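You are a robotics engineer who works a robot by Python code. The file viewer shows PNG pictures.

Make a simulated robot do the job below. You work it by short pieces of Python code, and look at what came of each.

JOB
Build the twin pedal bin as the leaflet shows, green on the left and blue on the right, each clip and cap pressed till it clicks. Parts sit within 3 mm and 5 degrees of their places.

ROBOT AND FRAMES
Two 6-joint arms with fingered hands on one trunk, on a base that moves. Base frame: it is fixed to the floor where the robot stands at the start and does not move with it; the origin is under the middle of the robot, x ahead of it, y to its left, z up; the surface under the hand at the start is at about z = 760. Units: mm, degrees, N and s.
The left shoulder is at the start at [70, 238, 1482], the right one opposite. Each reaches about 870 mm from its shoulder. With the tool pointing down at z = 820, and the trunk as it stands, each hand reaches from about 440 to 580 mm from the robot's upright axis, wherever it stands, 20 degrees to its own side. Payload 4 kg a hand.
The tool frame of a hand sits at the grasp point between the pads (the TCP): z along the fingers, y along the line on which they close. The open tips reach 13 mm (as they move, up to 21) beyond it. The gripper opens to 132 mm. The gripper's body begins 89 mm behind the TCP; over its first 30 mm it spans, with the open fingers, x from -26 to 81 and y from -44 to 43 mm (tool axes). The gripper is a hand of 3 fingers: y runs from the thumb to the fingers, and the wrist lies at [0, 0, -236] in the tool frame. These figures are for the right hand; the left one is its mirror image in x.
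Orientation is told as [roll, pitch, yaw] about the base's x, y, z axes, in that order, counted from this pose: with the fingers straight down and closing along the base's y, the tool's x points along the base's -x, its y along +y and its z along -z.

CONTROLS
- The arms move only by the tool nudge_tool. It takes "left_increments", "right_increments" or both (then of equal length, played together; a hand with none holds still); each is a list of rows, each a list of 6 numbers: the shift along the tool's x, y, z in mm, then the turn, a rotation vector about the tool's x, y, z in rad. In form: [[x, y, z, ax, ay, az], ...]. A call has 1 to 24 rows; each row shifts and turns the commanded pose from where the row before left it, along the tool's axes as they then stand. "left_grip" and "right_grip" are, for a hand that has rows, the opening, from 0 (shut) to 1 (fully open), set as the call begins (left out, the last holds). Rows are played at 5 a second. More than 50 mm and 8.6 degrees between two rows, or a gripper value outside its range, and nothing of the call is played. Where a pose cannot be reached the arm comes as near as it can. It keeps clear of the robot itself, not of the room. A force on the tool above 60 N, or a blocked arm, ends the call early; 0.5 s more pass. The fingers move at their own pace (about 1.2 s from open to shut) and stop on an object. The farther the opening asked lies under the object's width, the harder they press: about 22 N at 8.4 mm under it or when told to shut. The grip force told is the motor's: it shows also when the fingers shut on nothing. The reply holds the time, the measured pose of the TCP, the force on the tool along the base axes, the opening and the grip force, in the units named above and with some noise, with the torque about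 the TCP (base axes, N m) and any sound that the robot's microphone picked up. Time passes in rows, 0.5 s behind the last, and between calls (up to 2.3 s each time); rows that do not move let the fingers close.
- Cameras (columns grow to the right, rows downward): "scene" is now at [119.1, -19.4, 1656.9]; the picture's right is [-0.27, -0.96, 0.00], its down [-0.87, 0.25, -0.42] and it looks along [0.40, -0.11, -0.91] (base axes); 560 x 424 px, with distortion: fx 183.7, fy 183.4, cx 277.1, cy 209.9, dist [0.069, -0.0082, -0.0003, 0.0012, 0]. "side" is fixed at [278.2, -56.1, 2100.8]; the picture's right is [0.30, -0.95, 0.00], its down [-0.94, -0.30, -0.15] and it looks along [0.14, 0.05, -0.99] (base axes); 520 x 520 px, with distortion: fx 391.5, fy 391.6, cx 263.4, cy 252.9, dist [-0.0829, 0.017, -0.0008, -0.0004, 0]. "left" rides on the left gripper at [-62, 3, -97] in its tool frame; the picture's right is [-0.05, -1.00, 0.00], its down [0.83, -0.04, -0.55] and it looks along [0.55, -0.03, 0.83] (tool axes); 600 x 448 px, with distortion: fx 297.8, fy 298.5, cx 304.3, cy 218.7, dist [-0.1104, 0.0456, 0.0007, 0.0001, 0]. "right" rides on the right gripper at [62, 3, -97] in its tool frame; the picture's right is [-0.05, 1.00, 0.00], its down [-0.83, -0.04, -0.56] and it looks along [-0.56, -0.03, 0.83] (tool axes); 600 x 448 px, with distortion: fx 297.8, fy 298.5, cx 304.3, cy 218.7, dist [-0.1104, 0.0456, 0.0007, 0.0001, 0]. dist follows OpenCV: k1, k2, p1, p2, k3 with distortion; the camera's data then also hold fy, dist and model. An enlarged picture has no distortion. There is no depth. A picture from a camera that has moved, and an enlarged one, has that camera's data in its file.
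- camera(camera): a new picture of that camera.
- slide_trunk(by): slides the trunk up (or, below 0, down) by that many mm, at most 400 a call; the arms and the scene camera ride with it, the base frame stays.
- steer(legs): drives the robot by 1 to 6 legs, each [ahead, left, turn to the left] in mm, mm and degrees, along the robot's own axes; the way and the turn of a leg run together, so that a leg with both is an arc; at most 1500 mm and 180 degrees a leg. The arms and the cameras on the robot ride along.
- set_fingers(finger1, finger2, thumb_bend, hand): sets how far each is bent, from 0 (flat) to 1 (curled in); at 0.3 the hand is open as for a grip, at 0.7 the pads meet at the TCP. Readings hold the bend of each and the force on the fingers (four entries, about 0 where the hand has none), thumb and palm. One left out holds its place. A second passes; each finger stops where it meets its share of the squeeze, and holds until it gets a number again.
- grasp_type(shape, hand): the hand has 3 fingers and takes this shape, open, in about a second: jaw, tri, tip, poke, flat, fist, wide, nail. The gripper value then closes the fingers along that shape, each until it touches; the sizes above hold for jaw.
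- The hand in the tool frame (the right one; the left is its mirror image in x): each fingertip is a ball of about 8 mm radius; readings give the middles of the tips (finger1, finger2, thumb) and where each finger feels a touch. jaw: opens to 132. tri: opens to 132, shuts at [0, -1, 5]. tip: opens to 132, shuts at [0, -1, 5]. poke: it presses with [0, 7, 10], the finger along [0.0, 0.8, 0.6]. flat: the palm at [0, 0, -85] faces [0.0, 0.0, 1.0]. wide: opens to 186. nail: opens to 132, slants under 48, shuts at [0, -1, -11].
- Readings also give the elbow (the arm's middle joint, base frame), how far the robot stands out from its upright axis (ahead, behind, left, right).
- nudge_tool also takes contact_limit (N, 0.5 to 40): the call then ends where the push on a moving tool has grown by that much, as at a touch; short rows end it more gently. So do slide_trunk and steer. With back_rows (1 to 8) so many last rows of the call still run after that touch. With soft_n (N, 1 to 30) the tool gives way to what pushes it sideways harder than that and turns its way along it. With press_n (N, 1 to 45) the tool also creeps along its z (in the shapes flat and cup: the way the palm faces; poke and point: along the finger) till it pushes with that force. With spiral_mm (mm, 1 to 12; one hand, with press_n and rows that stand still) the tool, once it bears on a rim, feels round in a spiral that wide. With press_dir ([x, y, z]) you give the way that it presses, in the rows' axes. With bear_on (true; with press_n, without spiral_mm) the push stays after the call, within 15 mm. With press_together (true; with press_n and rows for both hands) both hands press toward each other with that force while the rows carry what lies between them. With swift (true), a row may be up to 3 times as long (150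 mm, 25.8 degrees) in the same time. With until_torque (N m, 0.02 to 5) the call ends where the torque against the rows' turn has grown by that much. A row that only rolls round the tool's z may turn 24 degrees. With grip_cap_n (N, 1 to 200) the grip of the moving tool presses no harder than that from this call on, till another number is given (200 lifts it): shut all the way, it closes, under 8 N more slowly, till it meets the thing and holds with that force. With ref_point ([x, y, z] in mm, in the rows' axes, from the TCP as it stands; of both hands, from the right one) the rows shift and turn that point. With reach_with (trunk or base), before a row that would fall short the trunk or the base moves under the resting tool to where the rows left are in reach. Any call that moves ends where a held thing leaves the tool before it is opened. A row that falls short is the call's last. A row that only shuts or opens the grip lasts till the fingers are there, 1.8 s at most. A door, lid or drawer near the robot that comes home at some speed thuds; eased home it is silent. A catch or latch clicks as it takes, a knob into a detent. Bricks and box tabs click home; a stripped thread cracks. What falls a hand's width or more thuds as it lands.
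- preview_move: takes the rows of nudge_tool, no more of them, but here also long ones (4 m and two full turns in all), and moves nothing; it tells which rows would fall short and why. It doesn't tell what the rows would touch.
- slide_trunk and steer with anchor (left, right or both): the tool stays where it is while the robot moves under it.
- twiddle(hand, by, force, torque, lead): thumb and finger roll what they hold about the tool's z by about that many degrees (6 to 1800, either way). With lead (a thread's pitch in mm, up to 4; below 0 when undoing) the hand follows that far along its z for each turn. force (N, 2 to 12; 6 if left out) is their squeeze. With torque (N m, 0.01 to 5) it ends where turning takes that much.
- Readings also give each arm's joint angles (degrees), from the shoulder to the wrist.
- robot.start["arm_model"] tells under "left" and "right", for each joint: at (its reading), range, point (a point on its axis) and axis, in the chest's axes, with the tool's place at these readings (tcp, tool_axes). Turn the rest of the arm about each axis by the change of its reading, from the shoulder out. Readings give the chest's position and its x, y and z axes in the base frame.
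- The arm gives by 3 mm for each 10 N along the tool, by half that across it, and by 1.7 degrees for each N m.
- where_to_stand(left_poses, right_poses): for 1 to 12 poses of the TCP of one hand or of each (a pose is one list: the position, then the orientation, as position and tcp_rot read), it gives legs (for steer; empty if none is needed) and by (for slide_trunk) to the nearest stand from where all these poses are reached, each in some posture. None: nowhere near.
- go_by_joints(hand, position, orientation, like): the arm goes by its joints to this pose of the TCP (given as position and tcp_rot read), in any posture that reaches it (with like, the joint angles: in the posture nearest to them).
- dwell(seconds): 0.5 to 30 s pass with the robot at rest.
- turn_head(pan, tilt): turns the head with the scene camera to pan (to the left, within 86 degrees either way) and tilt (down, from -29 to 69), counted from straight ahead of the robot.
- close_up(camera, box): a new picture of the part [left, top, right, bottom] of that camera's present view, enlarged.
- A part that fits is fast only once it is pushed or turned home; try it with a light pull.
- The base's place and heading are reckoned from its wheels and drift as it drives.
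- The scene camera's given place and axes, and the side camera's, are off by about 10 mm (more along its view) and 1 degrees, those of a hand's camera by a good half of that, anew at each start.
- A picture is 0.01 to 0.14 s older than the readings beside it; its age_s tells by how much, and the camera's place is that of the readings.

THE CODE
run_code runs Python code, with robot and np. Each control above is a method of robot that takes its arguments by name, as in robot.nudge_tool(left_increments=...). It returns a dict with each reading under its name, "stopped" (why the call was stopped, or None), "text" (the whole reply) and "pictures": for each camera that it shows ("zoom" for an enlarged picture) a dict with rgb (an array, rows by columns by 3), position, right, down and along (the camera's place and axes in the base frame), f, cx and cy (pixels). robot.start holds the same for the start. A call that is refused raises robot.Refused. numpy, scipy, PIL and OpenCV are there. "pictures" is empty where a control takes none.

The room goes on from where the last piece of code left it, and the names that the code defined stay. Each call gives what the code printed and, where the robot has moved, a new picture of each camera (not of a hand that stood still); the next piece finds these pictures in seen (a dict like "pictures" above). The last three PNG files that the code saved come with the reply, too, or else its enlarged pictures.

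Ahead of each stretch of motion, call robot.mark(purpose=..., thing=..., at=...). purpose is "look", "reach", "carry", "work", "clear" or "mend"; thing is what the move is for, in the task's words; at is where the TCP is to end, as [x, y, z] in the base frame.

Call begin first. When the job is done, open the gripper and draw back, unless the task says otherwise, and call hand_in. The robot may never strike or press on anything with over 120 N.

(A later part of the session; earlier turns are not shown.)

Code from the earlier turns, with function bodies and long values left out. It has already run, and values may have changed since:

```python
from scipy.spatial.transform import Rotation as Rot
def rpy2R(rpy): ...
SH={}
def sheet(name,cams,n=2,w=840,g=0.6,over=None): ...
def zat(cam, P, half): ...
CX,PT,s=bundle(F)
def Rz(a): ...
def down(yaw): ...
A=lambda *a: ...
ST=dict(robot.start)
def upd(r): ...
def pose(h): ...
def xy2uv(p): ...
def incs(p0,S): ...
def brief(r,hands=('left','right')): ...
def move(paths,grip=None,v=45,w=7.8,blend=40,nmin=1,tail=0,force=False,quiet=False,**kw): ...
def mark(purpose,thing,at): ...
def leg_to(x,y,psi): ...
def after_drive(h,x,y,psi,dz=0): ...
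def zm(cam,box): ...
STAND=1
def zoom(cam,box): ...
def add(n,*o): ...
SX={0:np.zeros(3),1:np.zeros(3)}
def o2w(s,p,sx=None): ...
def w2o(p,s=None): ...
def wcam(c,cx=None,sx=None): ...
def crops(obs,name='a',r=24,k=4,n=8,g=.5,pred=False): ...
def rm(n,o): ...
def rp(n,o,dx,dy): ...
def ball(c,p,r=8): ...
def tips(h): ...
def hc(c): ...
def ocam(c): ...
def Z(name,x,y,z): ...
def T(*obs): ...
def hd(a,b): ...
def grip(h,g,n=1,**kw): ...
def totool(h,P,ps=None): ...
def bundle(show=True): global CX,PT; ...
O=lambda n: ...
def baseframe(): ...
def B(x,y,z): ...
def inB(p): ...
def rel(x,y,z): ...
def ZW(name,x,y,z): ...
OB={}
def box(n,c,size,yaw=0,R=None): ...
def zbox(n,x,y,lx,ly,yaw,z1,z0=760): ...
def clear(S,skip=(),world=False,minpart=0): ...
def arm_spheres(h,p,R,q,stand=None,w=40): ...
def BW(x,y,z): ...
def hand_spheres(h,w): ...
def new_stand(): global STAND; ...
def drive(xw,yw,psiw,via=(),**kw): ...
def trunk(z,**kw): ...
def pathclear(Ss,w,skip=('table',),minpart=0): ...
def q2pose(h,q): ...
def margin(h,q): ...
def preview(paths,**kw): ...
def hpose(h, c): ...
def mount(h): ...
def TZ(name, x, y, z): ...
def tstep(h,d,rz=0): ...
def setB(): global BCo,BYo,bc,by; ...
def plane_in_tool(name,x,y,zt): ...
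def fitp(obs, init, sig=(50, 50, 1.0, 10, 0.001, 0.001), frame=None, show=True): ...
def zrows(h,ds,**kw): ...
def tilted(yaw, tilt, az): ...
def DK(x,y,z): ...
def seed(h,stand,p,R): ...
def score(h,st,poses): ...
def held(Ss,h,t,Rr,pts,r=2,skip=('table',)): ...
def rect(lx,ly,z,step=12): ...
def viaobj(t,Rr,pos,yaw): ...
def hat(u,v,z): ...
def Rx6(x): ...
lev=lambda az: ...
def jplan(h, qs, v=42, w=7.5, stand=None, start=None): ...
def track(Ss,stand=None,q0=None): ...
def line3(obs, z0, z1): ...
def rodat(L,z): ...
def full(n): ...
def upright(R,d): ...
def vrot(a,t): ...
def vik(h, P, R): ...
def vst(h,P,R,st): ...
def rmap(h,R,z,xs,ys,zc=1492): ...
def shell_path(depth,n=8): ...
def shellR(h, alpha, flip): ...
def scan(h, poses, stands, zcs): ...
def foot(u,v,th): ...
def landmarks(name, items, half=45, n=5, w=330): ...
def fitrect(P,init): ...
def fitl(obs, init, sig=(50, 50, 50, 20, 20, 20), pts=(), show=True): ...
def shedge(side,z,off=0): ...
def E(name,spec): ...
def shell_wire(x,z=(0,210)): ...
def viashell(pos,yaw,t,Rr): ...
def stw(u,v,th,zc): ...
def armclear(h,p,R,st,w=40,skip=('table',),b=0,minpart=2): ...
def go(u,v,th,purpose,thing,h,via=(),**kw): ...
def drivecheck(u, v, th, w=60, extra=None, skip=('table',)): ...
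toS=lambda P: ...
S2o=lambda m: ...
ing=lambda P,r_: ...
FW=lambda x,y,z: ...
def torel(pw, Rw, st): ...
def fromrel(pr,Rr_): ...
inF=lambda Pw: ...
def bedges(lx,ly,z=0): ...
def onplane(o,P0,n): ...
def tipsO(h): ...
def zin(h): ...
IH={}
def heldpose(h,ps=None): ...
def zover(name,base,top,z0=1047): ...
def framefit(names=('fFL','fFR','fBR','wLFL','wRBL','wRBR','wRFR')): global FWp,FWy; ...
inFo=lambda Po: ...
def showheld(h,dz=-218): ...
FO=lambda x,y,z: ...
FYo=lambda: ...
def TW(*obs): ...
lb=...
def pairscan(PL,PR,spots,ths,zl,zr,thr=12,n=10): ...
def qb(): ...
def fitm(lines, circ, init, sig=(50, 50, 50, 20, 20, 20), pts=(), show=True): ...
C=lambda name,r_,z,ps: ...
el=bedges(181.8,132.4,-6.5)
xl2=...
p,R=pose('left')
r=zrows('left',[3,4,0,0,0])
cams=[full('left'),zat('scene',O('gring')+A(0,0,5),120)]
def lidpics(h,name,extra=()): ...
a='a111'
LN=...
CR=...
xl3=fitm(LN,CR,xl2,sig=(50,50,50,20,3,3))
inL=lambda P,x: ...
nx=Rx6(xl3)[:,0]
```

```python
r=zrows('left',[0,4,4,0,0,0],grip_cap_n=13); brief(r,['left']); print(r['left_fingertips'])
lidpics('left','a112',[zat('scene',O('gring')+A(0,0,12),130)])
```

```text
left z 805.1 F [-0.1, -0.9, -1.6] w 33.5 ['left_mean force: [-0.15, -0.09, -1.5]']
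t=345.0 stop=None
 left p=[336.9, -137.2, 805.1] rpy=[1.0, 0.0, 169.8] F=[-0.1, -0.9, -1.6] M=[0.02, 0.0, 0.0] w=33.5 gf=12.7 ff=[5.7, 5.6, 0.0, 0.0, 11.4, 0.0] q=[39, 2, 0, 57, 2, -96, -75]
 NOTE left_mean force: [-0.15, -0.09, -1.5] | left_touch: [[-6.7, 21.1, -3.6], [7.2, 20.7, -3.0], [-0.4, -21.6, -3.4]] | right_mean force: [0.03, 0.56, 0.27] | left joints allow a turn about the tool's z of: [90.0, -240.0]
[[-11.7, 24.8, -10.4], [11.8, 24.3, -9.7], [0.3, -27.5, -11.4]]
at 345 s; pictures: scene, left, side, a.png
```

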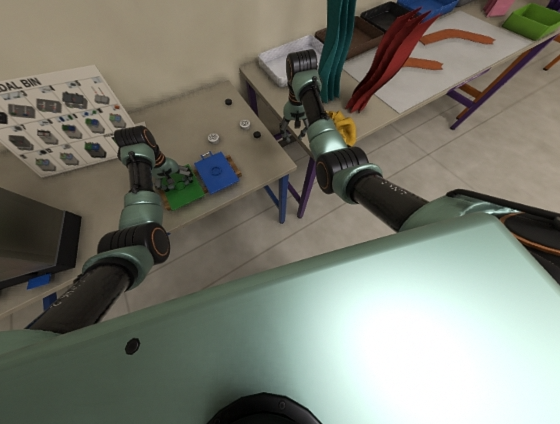

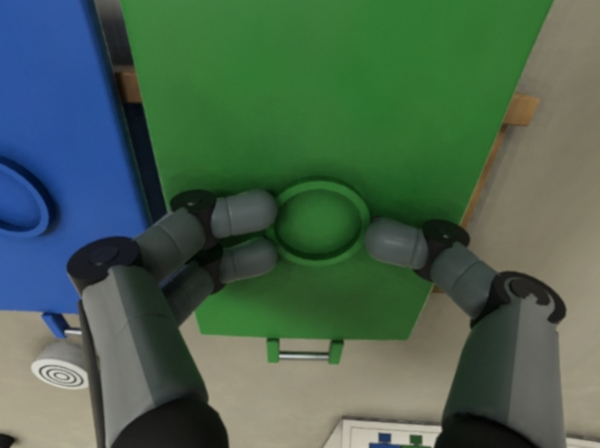

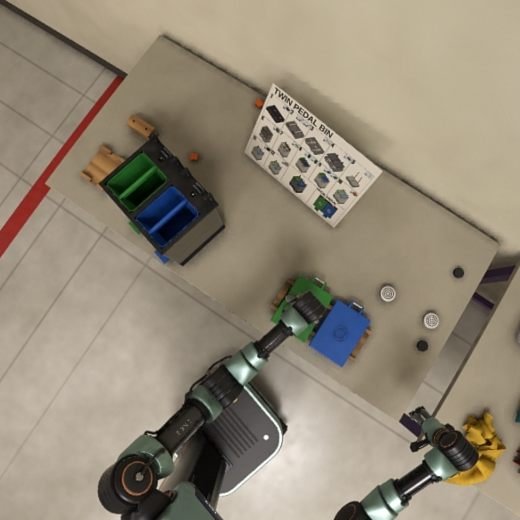

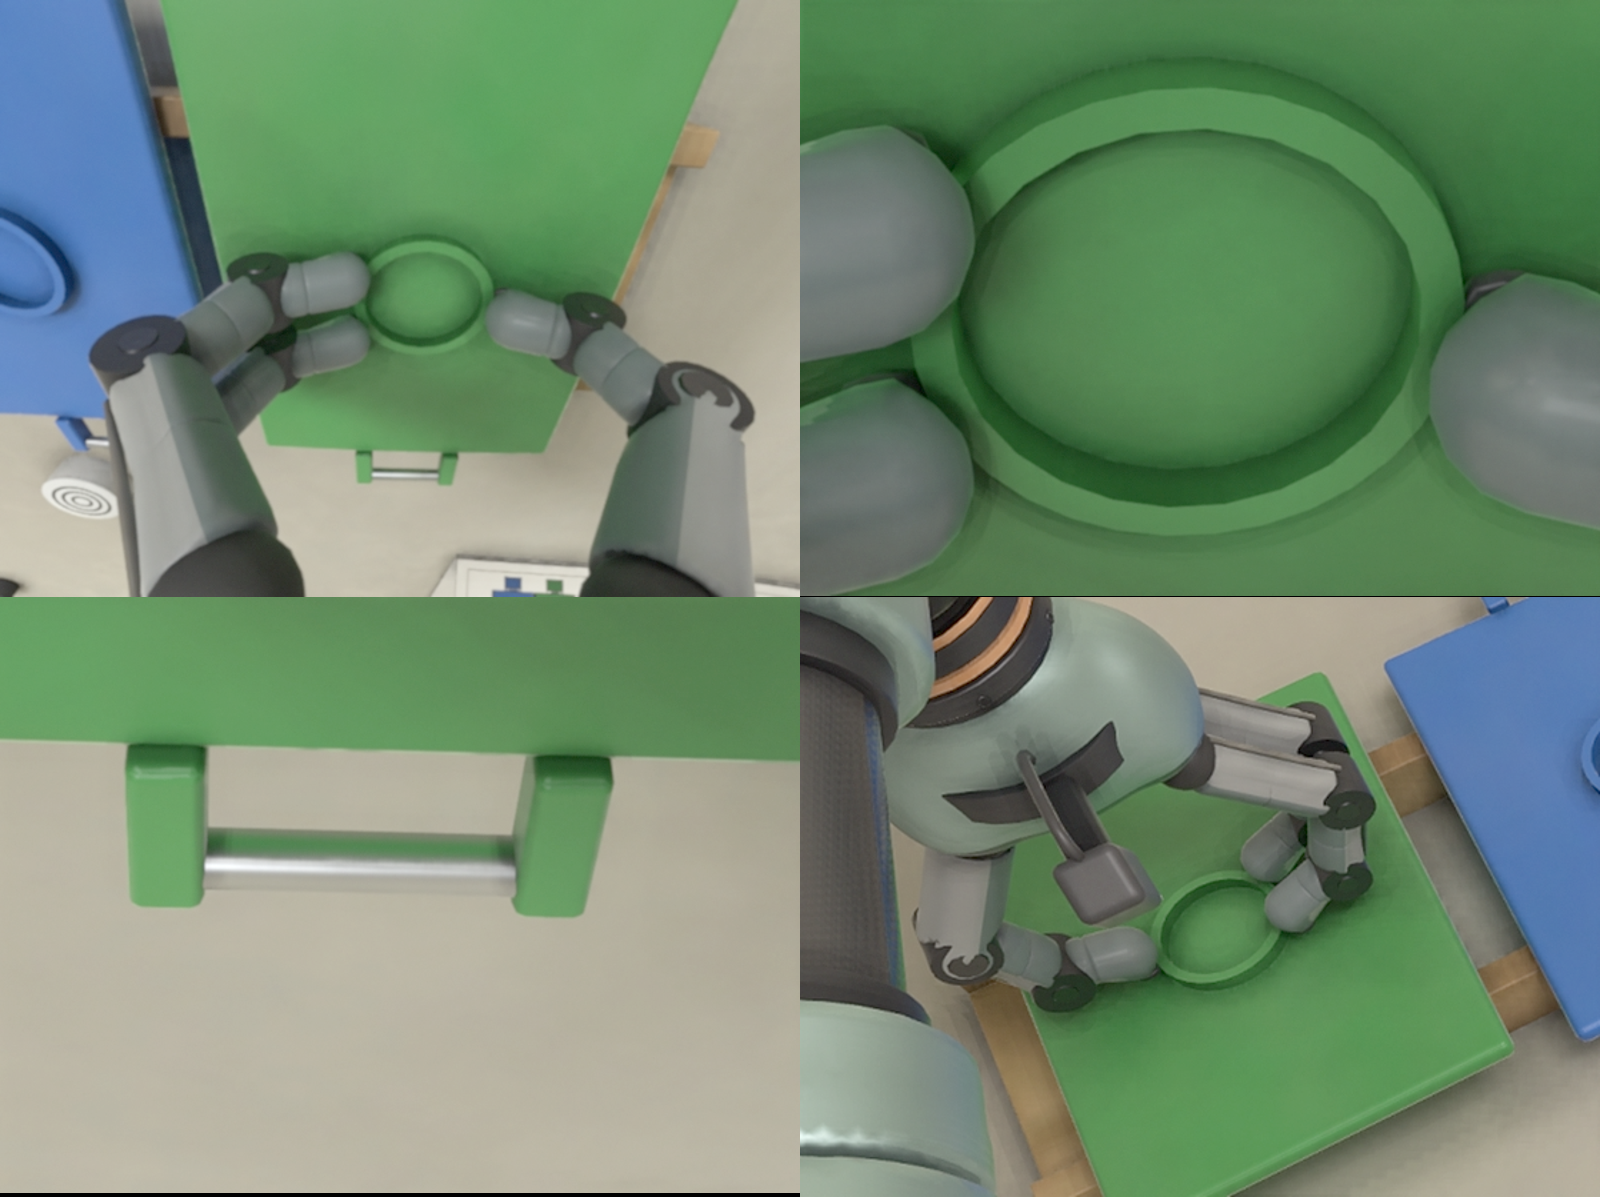

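```python
a='a112'
def lidfit(a,h,LN,CR,show=True):
    p,R=pose(h); x=fitm(LN,CR,(*(p+A(0,0,5)),ST[h+'_tcp_rot'][2]+(180 if h=='left' else 0),0,0),sig=(50,50,50,20,3,3),show=show)
    IH[h]=(R.T@(x[:3]-p),R.T@Rx6(x)); print('ring in tool',IH[h][0]); return x
LN=E(a,[(el['R'],[(162,20),(214,225),(266,430)]),(el['L'],[(729,20),(627,265),(548,440)]),(el['B'],[(60,741),(350,749),(750,759)]),(el['pin'],[(220,859),(500,865)])])
CR=C(a,22.1,0,[(1190,87),(1466,313),(1185,535),(913,345),(1000,147),(1390,158),(1370,475),(1020,492)])+C(a,18.4,0,[(1190,129),(1419,316),(1185,507),(957,330)])
xl4=lidfit(a,'left',LN,CR)
LP=[(x,y,z) for x,y,_ in rect(182,132.4,0) for z in (-4.5,-10)]+[(113,23,-9),(113,-23,-9),(113,23,0),(113,-23,0)]
h0=ST['robot x, y, heading'][2]
tl_=viashell(rel(652,195,908),h0+11.3,*IH['left'])
LS2=(*xy2uv(o2w(STAND,rel(0,0,0))),12)
pr,Rr_=torel(A(*PT['bring'][:2],898),down(lb[2]),stw(*LS2,1265)); print(pr); tr_=fromrel(pr+A(10,0,0),Rr_)
mark('carry','green lid',tl_[0])
r=upd(robot.grasp_type(shape='nail',hand='right'))
p,R=pose('left')
r=move({'left':[(p+A(0,0,35),R,15),tl_],'right':[tr_]},grip={'right':0.365},v=15,w=2)
ex=heldpose('left')[0]+np.array(LP)@heldpose('left')[1].T
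OB.pop('lids'); zbox('lids',*lb[:2],230,135,lb[2],798)
drivecheck(*LS2,w=48,extra=ex)
```

```text
fit [ 340.4 -138.6  808.   349.8    1.1   -0.8] +- [0.3 0.2 0.3 0.3 0.2 0.4] 
 res [0.6, -0.8, -0.9, -0.3, 0.2, 1.7, 0.3, 0.3, 0.2, 0.1, -0.0, 0.2, 0.3, 0.1, 0.1, 0.4, -0.1, 0.1, 0.0, 0.4, 0.2, 0.3, 0.2]
ring in tool [ 3.7  0.8 -2.9]
[ 637.  -207.1  898. ]
t=348.6 stop=None
 left p=[338.0, -200.2, 903.8] rpy=[0.5, 1.2, 165.3] F=[-0.2, 0.2, -1.2] M=[0.01, 0.0, 0.0] w=33.4 gf=13.2 ff=[6.0, 5.6, 0.0, 0.0, 11.3, 0.0] q=[48, -5, 0, 60, -3, -106, -76]
 right p=[161.1, -562.6, 898.6] rpy=[0.1, 0.0, -37.8] F=[-0.3, -0.3, -0.4] M=[-0.03, -0.02, 0.0] w=48.9 gf=0.1 ff=[0.1, 0.1, 0.0, 0.1, 0.0, 0.1] q=[49, -3, 0, 58, -2, -106, -76]
 NOTE left_touch: [[-6.9, 20.2, -3.0], [6.9, 21.0, -2.6], [-0.3, -21.1, -3.3]] | left joints allow a turn about the tool's z of: [90.0, -240.0] | right joints allow a turn about the tool's z of: [250.0, -90.0]
drive clearance [(('held', 'bin'), (46, 0, np.float64(1.0))), (('right', 'lids'), (87, 0, np.float64(0.67))), (('left', 'lids'), (92, 0, np.float64(0.0))), (('held', 'lids'), (98, 0, np.float64(0.0))), (('left', 'bin'), (105, 1, np.float64(1.0)))]
at 349 s; pictures: scene, right, left, side
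```

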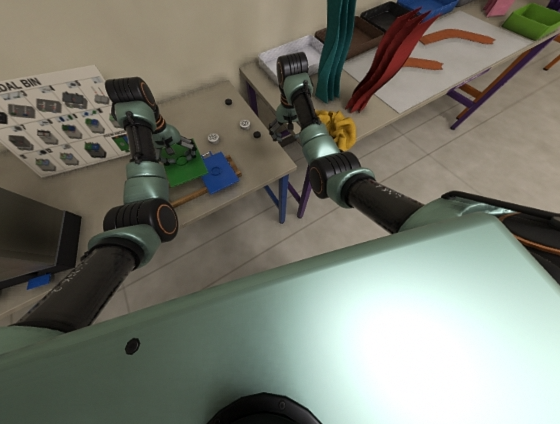

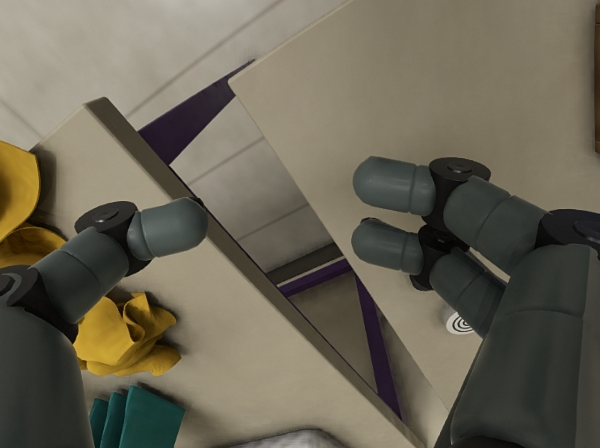

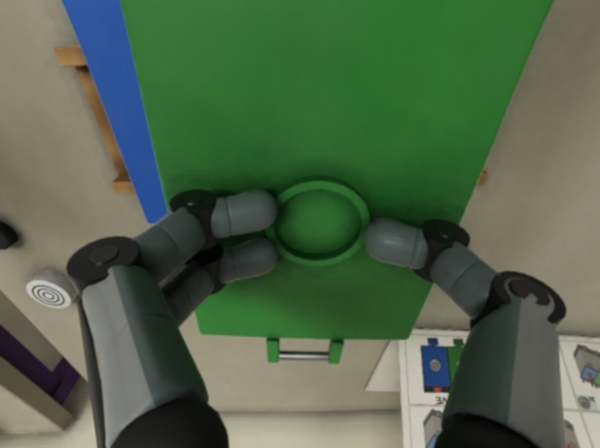

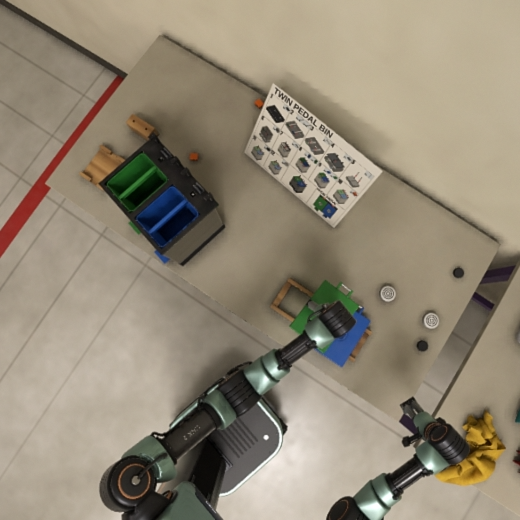

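```python
LS2=(LS2[0],LS2[1],11)
r=go(*LS2,'reach','blue lid','right')
rc=robot.camera(camera='right'); print([k for k in rc][:12])
cams=[full('right'),zat('right',O('bring'),45),zm('right',[205,165,395,260]),zat('scene',O('bring'),200)]
sheet('a',cams,2,800,0.6); SH['a113']=SH['a']
```

```text
legs [[0.0, 0.0, 26.2]] -> [-326.4, -92.6, -0.1]
t=350.4 stop=None
 left p=[321.2, 98.3, 905.1] rpy=[0.6, 1.2, -169.0] F=[-0.5, -0.8, -0.4] M=[0.0, -0.01, 0.0] w=32.9 gf=13.0 ff=[6.1, 5.5, 0.0, 0.0, 11.1, 0.1] q=[48, -5, 0, 60, -3, -106, -76]
 right p=[318.5, -303.3, 897.3] rpy=[0.1, 0.1, -12.1] F=[-0.5, -0.5, -0.8] M=[-0.01, 0.02, -0.02] w=48.9 gf=0.1 ff=[0.0, 0.1, 0.1, 0.0, 0.1, 0.0] q=[49, -3, 0, 58, -2, -106, -76]
 NOTE left_touch: [[-6.6, 21.2, -2.2], [7.6, 20.6, -1.6], [-0.2, -21.1, -3.2]]
stand uv [-307.2 -152.8] 10.762874744427737
['stopped', 'text', 'taken', 'pictures']
at 350 s; pictures: scene, right, left, side, a.png
```

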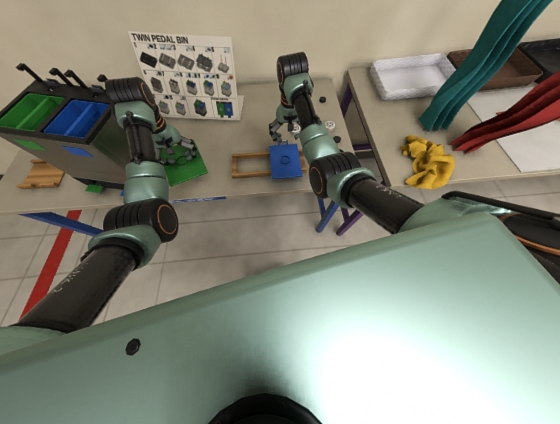

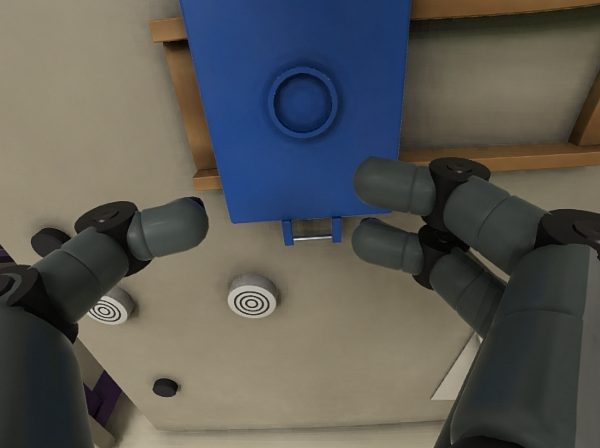

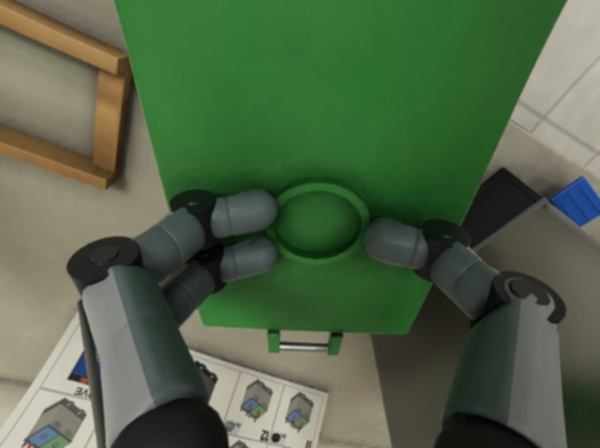

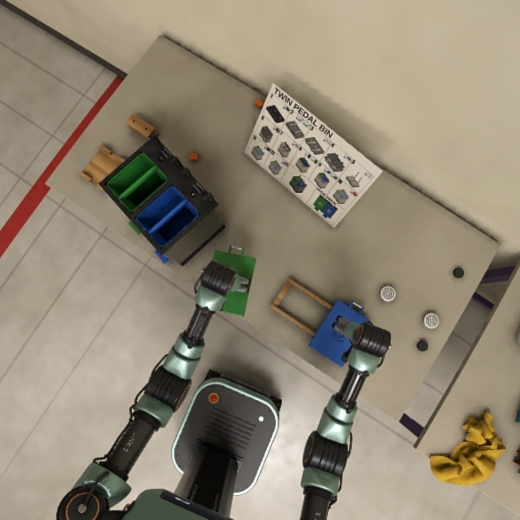

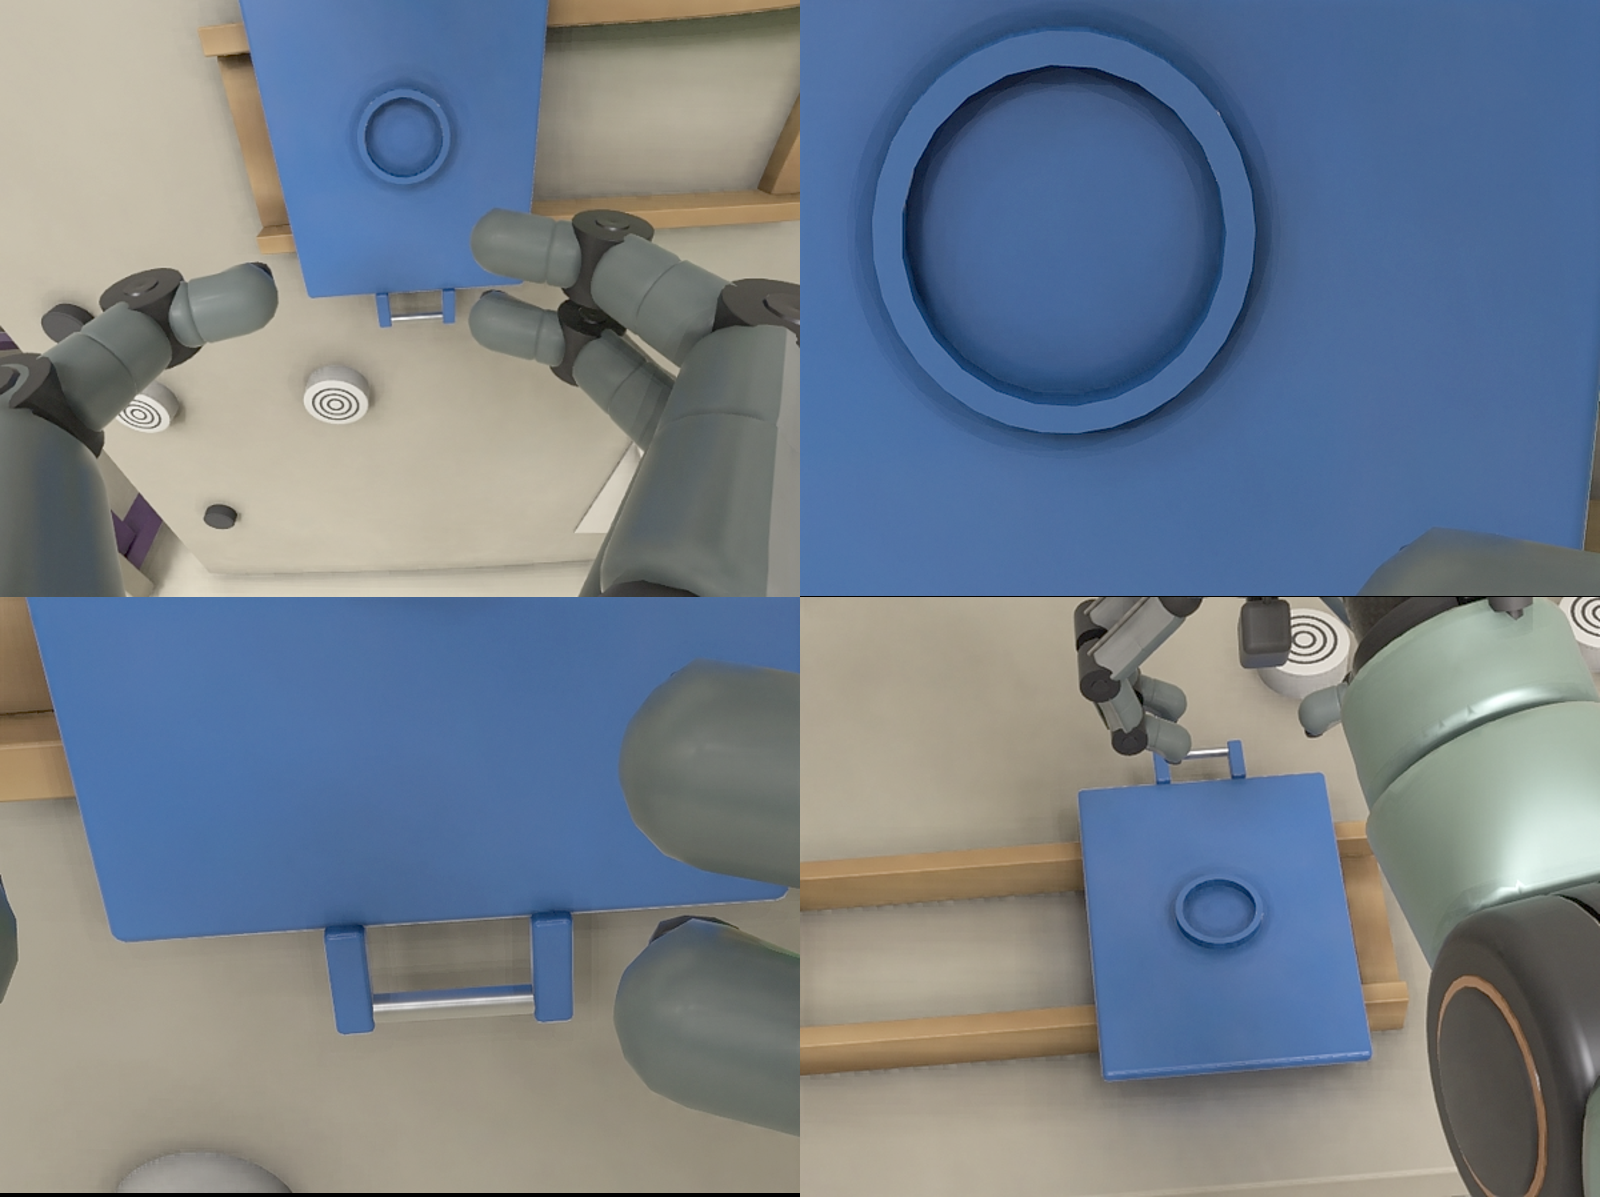

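```python
lidpics('left','a114',[zat('scene',pose('left')[0],130)])
```

```text
at 350 s; pictures: a.png
```

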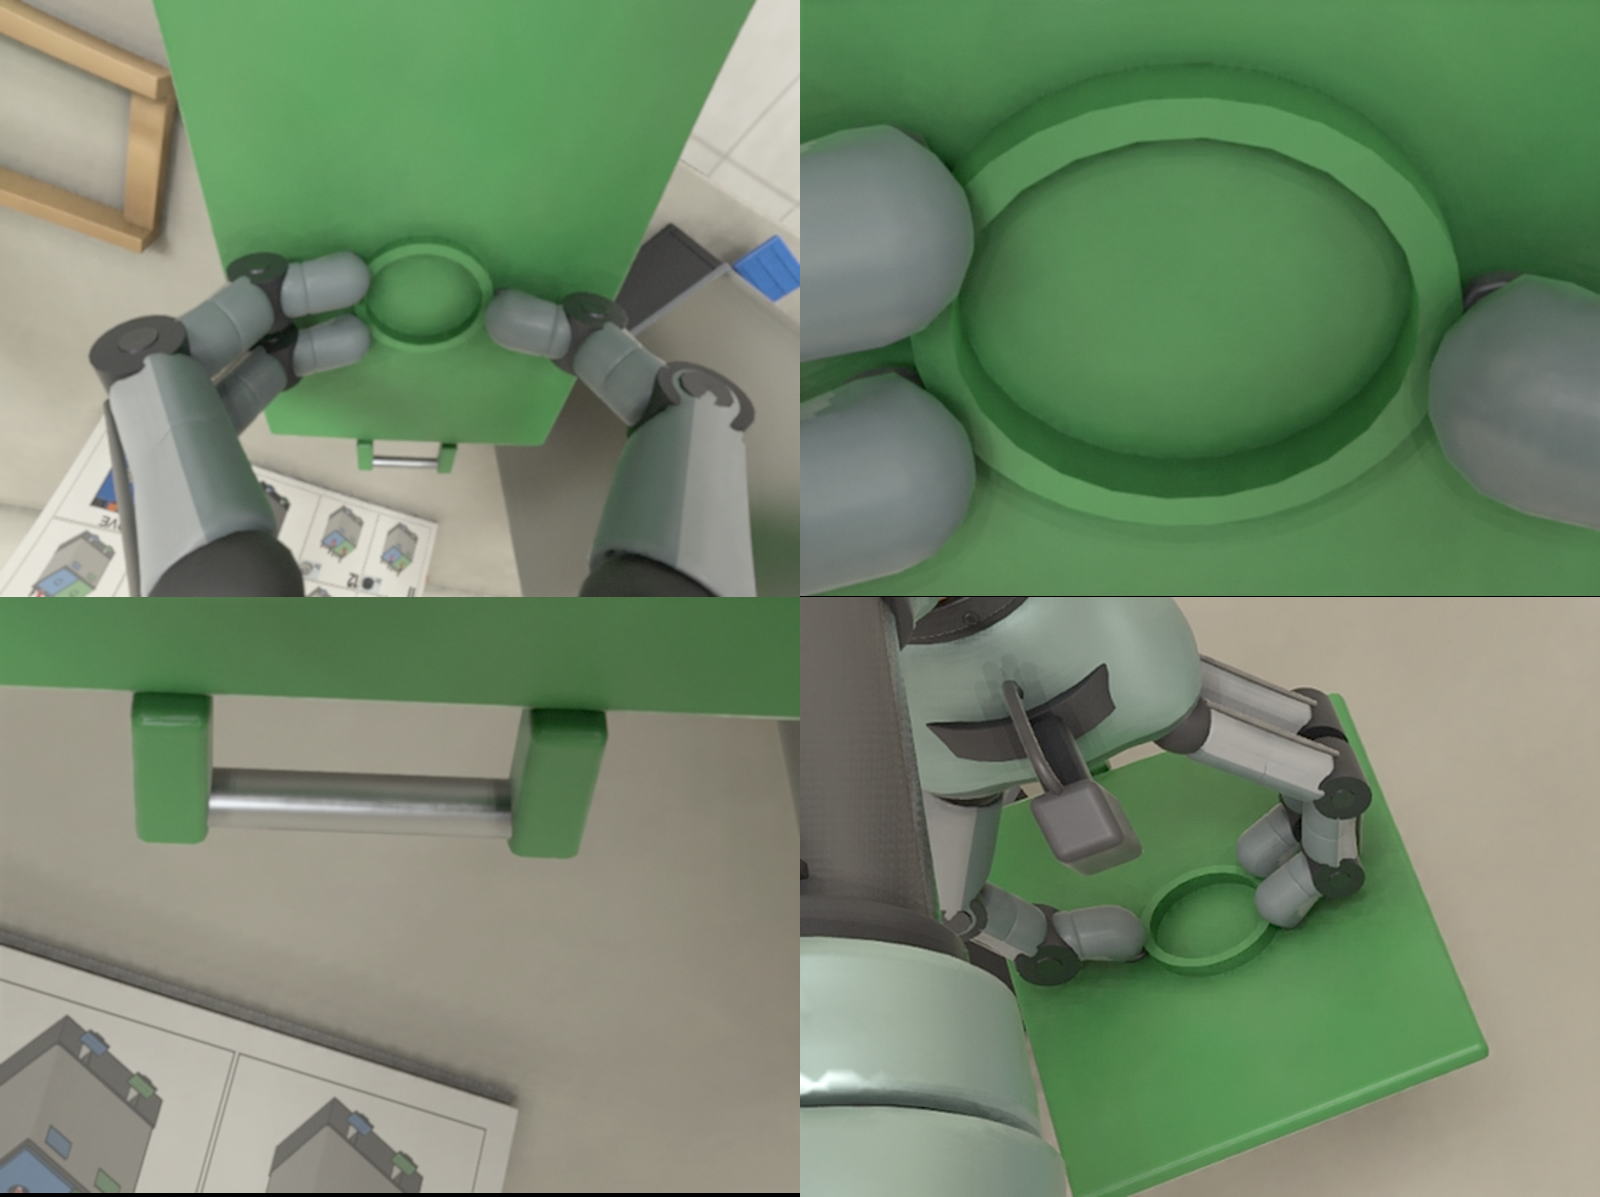

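```python
print(rc['text'][:600]); print(rc['taken'])
MNT={}
for h in ('left','right'):
    c=robot.start['pictures'][h]; R=rpy2R(robot.start[h+'_tcp_rot']); p=np.array(robot.start[h+'_position'])
    MNT[h]=(R.T@(np.array(c['position'])-p),R.T@np.array([c['right'],c['down'],c['along']]).T); print(h,np.round(MNT[h][0],2),np.round(MNT[h][1],3).tolist())
def toolof(c):
    h=c['cam']; R=np.array([c['right'],c['down'],c['along']]).T@MNT[h][1].T; return np.array(c['position'])-R@MNT[h][0],R
def lidfit(a,h,LN,CR,show=True):
    p,R=toolof(SH[a][0][0]); x=fitm(LN,CR,(*(p+A(0,0,5)),ST[h+'_tcp_rot'][2]+(180 if h=='left' else 0),0,0),sig=(50,50,50,20,10,10),show=show)
    IH[h]=(R.T@(x[:3]-p),R.T@Rx6(x)); R0_=down(0) if h=='right' else down(180)
    print('ring in tool',IH[h][0],'ypr in hand',Rot.from_matrix(R0_@IH[h][1]).as_euler('ZYX',degrees=True),'tool',p,pose(h)[0]); return x
a='a112'; lidfit(a,'left',LN,CR,False)
a='a114'
LN2=E(a,[(el['R'],[(157,20),(213,225),(268,420)]),(el['L'],[(745,20),(630,265),(547,432)]),(el['B'],[(60,687),(350,700),(750,715)]),(el['pin'],[(220,798),(500,808)])])
CR2=C(a,22.1,0,[(1190,97),(1464,313),(1180,526),(912,340),(1000,154),(1390,166),(1370,468),(1020,485)])+C(a,18.4,0,[(1190,138),(1419,316),(1180,498),(957,325)])
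xl5=lidfit(a,'left',LN2,CR2)
print([inL(pose('left')[0]+pose('left')[1]@np.array(t),xl5) for t in ST['left_touch']])
```

```text
taken

left [-62.7   1.5 -97.1] [[-0.051, 0.83, 0.555], [-0.999, -0.043, -0.029], [-0.0, -0.556, 0.831]]
right [ 60.8   2.2 -97.7] [[-0.05, -0.831, -0.554], [0.999, -0.042, -0.027], [-0.001, -0.555, 0.832]]
ring in tool [ 1.3 -1.8 -3.2] ypr in hand [-0.   1.1  0.3] tool [ 338.8 -140.2  804.8] [321.2  98.3 905.1]
fit [322.3 100.  908.1  10.9   3.    0.4] +- [0.3 0.2 0.3 0.2 0.1 0.3] 
 res [0.3, -0.5, -0.7, -0.1, 0.1, 1.0, 0.2, 0.4, 0.3, -0.1, -0.1, 0.2, 0.2, 0.2, 0.2, 0.3, 0.0, 0.0, 0.2, 0.4, 0.3, 0.3, 0.1]
ring in tool [ 1.6 -1.7 -2.8] ypr in hand [-0.2  4.3  1. ] tool [321.1  97.9 905.3] [321.2  98.3 905.1]
[array([ -7.9, -22.6,  -1. ]), array([  6.3, -22. ,  -0.6]), array([-1.7, 19.7, -0.3])]
at 350 s; pictures: none, as the robot has not moved
```

```python
for h,s in (('left',-1),('right',1)): MNT[h]=(A(62*s,3,-97),MNT[h][1])
xl5=lidfit('a114','left',LN2,CR2,False)
a='a113'
add('bring',(a,1063,231),(a,1219,910)); add('cap1',(a,336,403)); add('cap2',(a,141,411)); add('filt1',(a,220,518))
qb()
xbl=fitm(E(a,[(el['R'],[(243,20),(30,610),(108,915)]),(el['L'],[(547,20),(534,190),(1590,480)]),(el['B'],[(135,941),(450,921),(770,899)]),(el['pin'],[(380,1008),(528,999)])]),
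        C(a,22.1,0,[(872,232),(1255,230),(1062,29),(1066,434),(925,92),(1200,90),(930,375),(1198,373)]),(*O('bring'),lb[2]-SX[STAND][2],0,0),sig=(50,50,50,20,.1,.1))
print(O('bring'))
ny=Rx6(xbl)[:,1]; nx=Rx6(xbl)[:,0]
print('front face',[inL(onplane((a,x,y),xbl[:3]-90.9*nx,nx),xbl) for x,y in [(1240,1061),(1240,1074)]])
print('rail',[inL(Z(a,x,y,786),xbl) for x,y in [(1000,1012),(1000,1030),(1000,847),(1000,863)]],'end bar',[inL(Z(a,x,y,772),xbl) for x,y in [(1385,920),(221,70),(253,220)]])
mark('reach','blue lid',xbl[:3]+A(0,0,-4))
r=upd(robot.grasp_type(shape='wide',hand='right')); print(r['right_fingertips'],r['right_gripper_width'])
```

```text
ring in tool [ 2.4 -0.2 -2.7] ypr in hand [-0.2  4.3  1. ] tool [320.1  99.3 905.4] [321.2  98.3 905.1]
stand 12 [-8.5 29.1 -4.3] rms 0.79 pose noise max [0.4 0.5 0.9 0.1 0.1 0.1]
fit [ 309.2 -292.1  795.6  -10.9   -0.1    0. ] +- [0.2 0.1 0.4 0.2 0.1 0.1] 
 res [-0.4, -0.3, -0.3, 0.2, -0.2, 0.5, -0.2, -0.0, -0.1, 0.7, 0.8, 0.1, -0.1, 0.2, 0.0, 0.2, 0.1, -0.0, -0.3]
[ 307.5 -291.9  797.4]
front face [array([-90.9,  -1. ,  -1. ]), array([-90.9,  -1.5, -12. ])]
rail [array([-44.6, 113.1,  -9.6]), array([-55.4, 113.6,  -9.6]), array([ 60.5, 107.6,  -9.7]), array([ 49.8, 108.2,  -9.7])] end bar [array([  4.7, -88.7, -23.6]), array([-37.4, -88.6, -23.6]), array([ 43.3, -93.9, -23.7])]
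[[12.7, 99.1, -9.7], [-10.8, 98.6, -9.6], [0.2, -100.1, -13.8]] 181.9
at 351 s; pictures: scene, right, side
```

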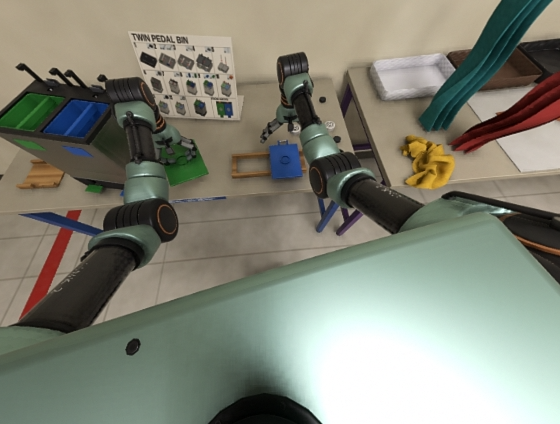

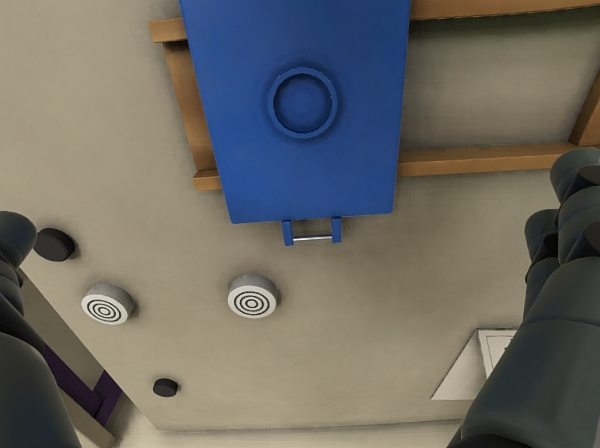

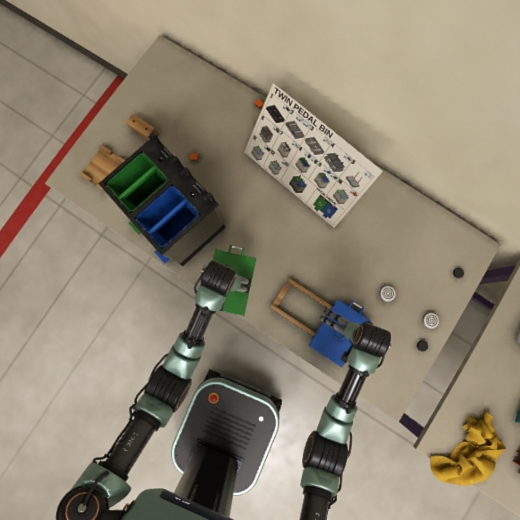

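```python
R=down(xbl[3]); hov=xbl[:3]+Rx6(xbl)@A(5,0,0)+A(0,0,16)-R@A(0,-0.5,0)
pl,Rl=pose('left')
r=move({'right':[(hov+A(0,0,25),R,15),(hov,R)],'left':[(pl-A(0,0,84)+Rz(ST['robot x, y, heading'][2])@A(-5,0,0),Rl)]},grip={'right':0.785},v=13,tail=1)
print(r['right_fingertips'],r['right_gripper_width'])
cams=[full('right'),zat('scene',O('bring'),130),full('left')]
sheet('a',cams,2,800,0.6); SH['a115']=SH['a']
```

```text
t=353.8 stop=None
 right p=[315.6, -291.4, 812.4] rpy=[0.0, 0.3, -11.0] F=[-1.1, 0.4, -0.1] M=[-0.03, -0.01, -0.02] w=148.0 gf=0.1 ff=[0.2, 0.0, 0.0, 0.1, 0.1, 0.0] q=[47, -4, 0, 46, -3, -93, -76]
 left p=[315.2, 100.4, 821.4] rpy=[0.4, 1.2, -169.1] F=[0.2, -1.1, -1.0] M=[-0.03, -0.01, -0.01] w=33.8 gf=12.8 ff=[5.6, 6.5, 0.1, 0.0, 11.6, 0.0] q=[44, -5, 0, 51, -3, -94, -76]
 NOTE left_touch: [[-7.3, 22.0, -1.0], [6.9, 22.5, -2.0], [-0.1, -20.2, -4.0]] | left joints allow a turn about the tool's z of: [90.0, -240.0] | right joints allow a turn about the tool's z of: [240.0, -90.0]
[[12.2, 80.9, 1.0], [-11.7, 81.3, 0.8], [-0.3, -82.2, -0.6]] 148.0
at 354 s; pictures: scene, right, left, side, a.png
```

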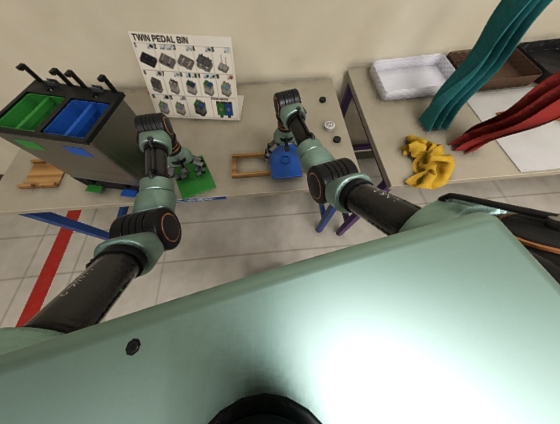

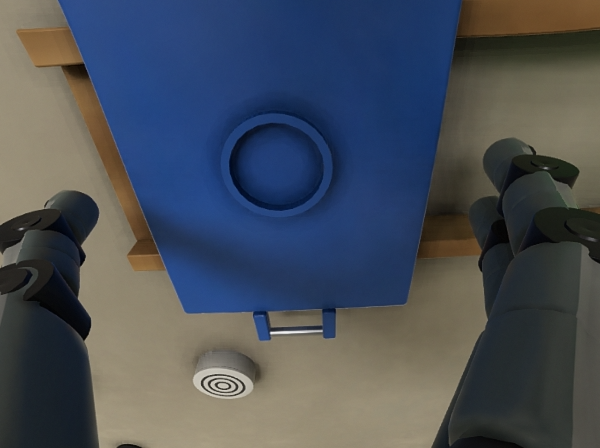

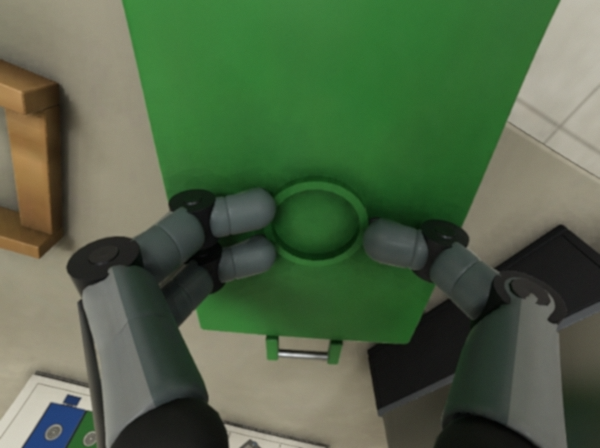

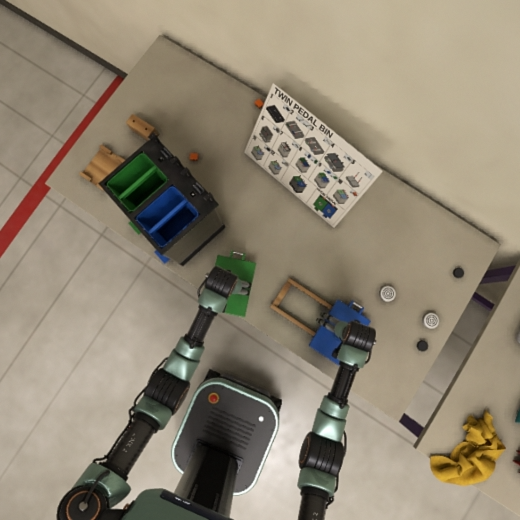

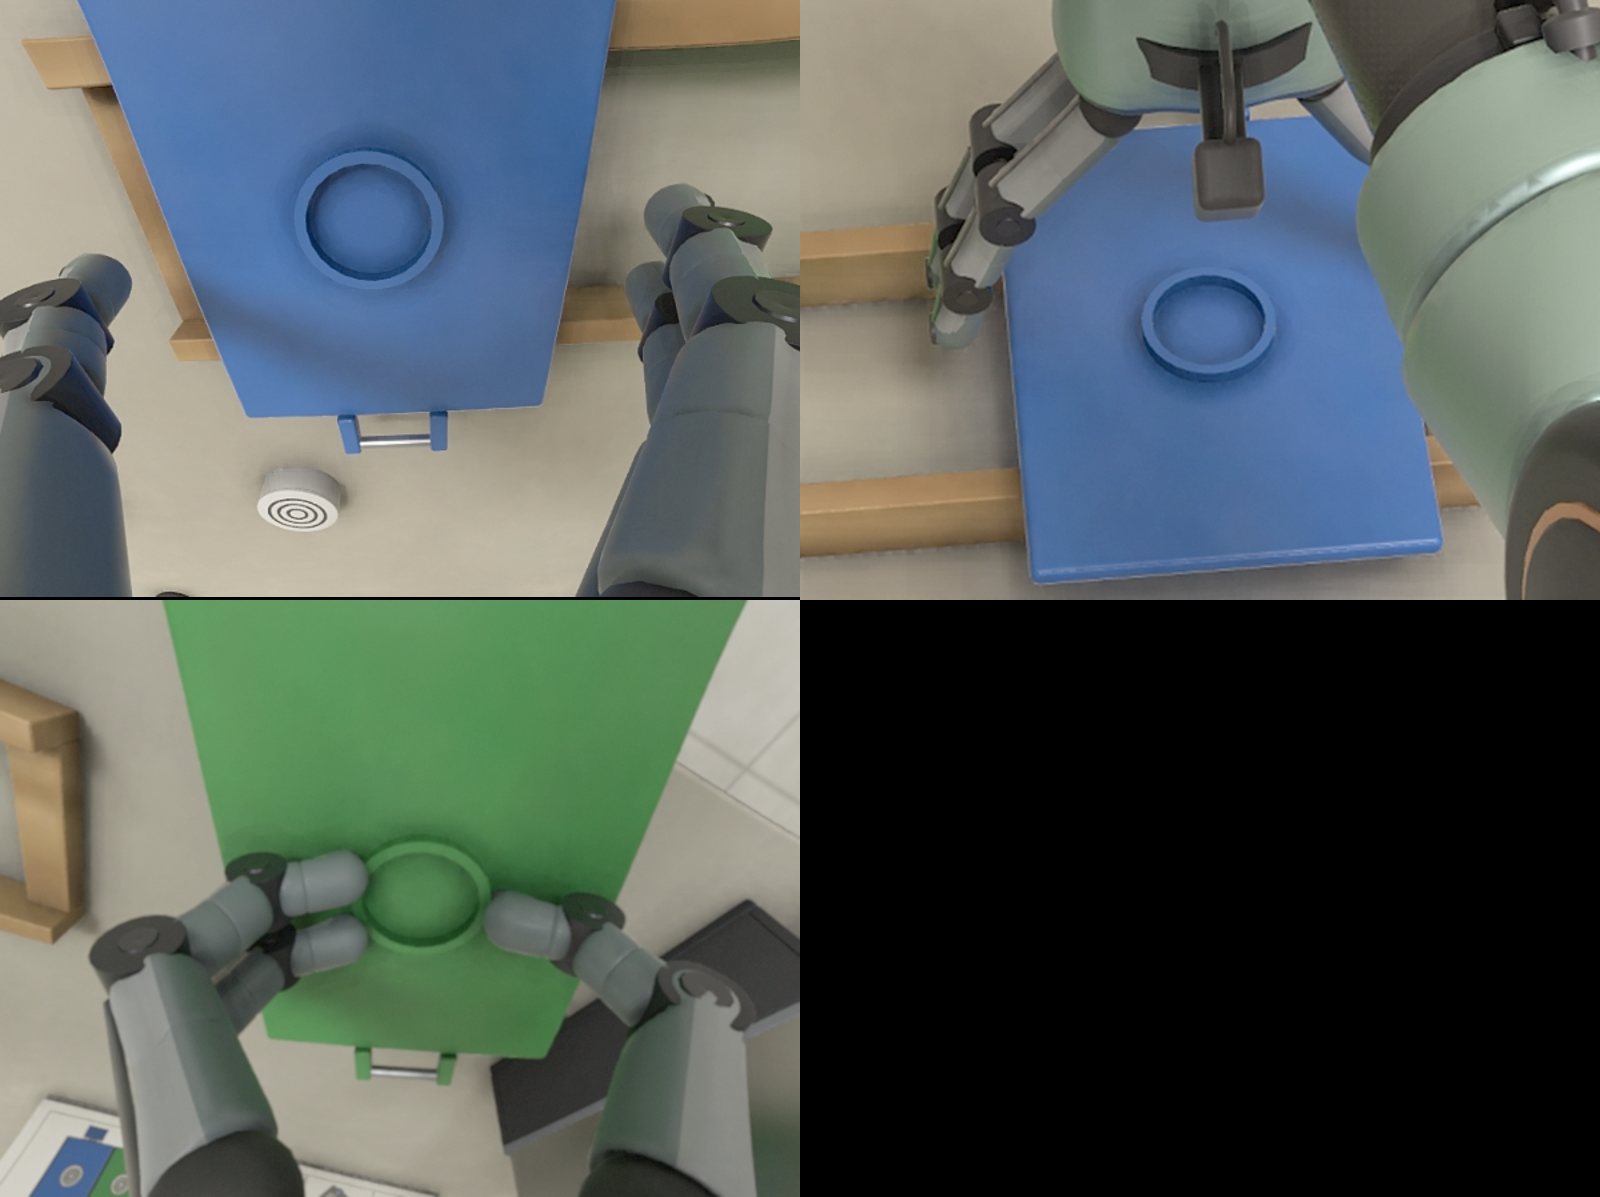

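```python
a='a115'
xbl2=fitm(E(a,[(el['R'],[(85,20),(166,220),(244,405)]),(el['L'],[(614,20),(578,220),(544,395)]),(el['B'],[(260,417),(400,413),(530,406)]),(el['pin'],[(365,441),(428,439)])]),
        C(a,22.1,0,[(294,219),(444,217),(368,149),(372,289)])+C(a,18.4,0,[(306,220),(432,218)]),xbl,sig=(50,50,50,20,.1,.1))
p,R=toolof(SH[a][0][0]); print('ring in tool',R.T@(xbl2[:3]-p),p,pose('right')[0])
nx=Rx6(xbl2)[:,0]
print('front face',[inL(onplane((a,x,y),xbl2[:3]-90.9*nx,nx),xbl2) for x,y in [(1240,552),(1240,569)]])
R=down(xbl2[3]); t=xbl2[:3]+Rx6(xbl2)@A(5,0,0)+A(0,0,-3.9)-R@A(0,-0.5,0)
r=move({'right':[(t,R)]},v=7,tail=1)
cams=[full('right'),zat('scene',xbl2[:3]+Rx6(xbl2)@A(0,70,-8),45)]
sheet('a',cams,2,800,0.6); SH['a116']=SH['a']
```

```text
fit [ 308.3 -292.9  795.7  -10.9   -0.1    0. ] +- [0.3 0.2 0.3 0.2 0.1 0.1] 
 res [0.1, -0.2, -0.8, -0.1, 0.5, 0.4, 0.3, 0.5, 0.4, -0.2, -0.0, 0.3, 0.2, 0.5, 0.1, 0.4, 0.4]
ring in tool [ 5.7 -2.4 15.8] [ 314.4 -291.7  811.5] [ 315.6 -291.4  812.4]
front face [array([-90.9,   0.3,   0.7]), array([-90.9,  -0.1,  -8.6])]
t=355.7 stop=None
 right p=[311.6, -292.9, 791.2] rpy=[-0.1, -0.3, -10.6] F=[0.6, 0.4, 0.6] M=[-0.01, -0.02, 0.01] w=148.0 gf=0.1 ff=[0.0, 0.0, 0.0, 0.0, 0.0, 0.0] q=[46, -4, 0, 44, -3, -89, -77]
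 NOTE left_touch: [[-7.3, 20.4, -2.3], [7.3, 21.1, -2.4], [0.7, -20.0, -4.5]] | right joints allow a turn about the tool's z of: [250.0, -90.0]
at 356 s; pictures: scene, right, side, a.png
```

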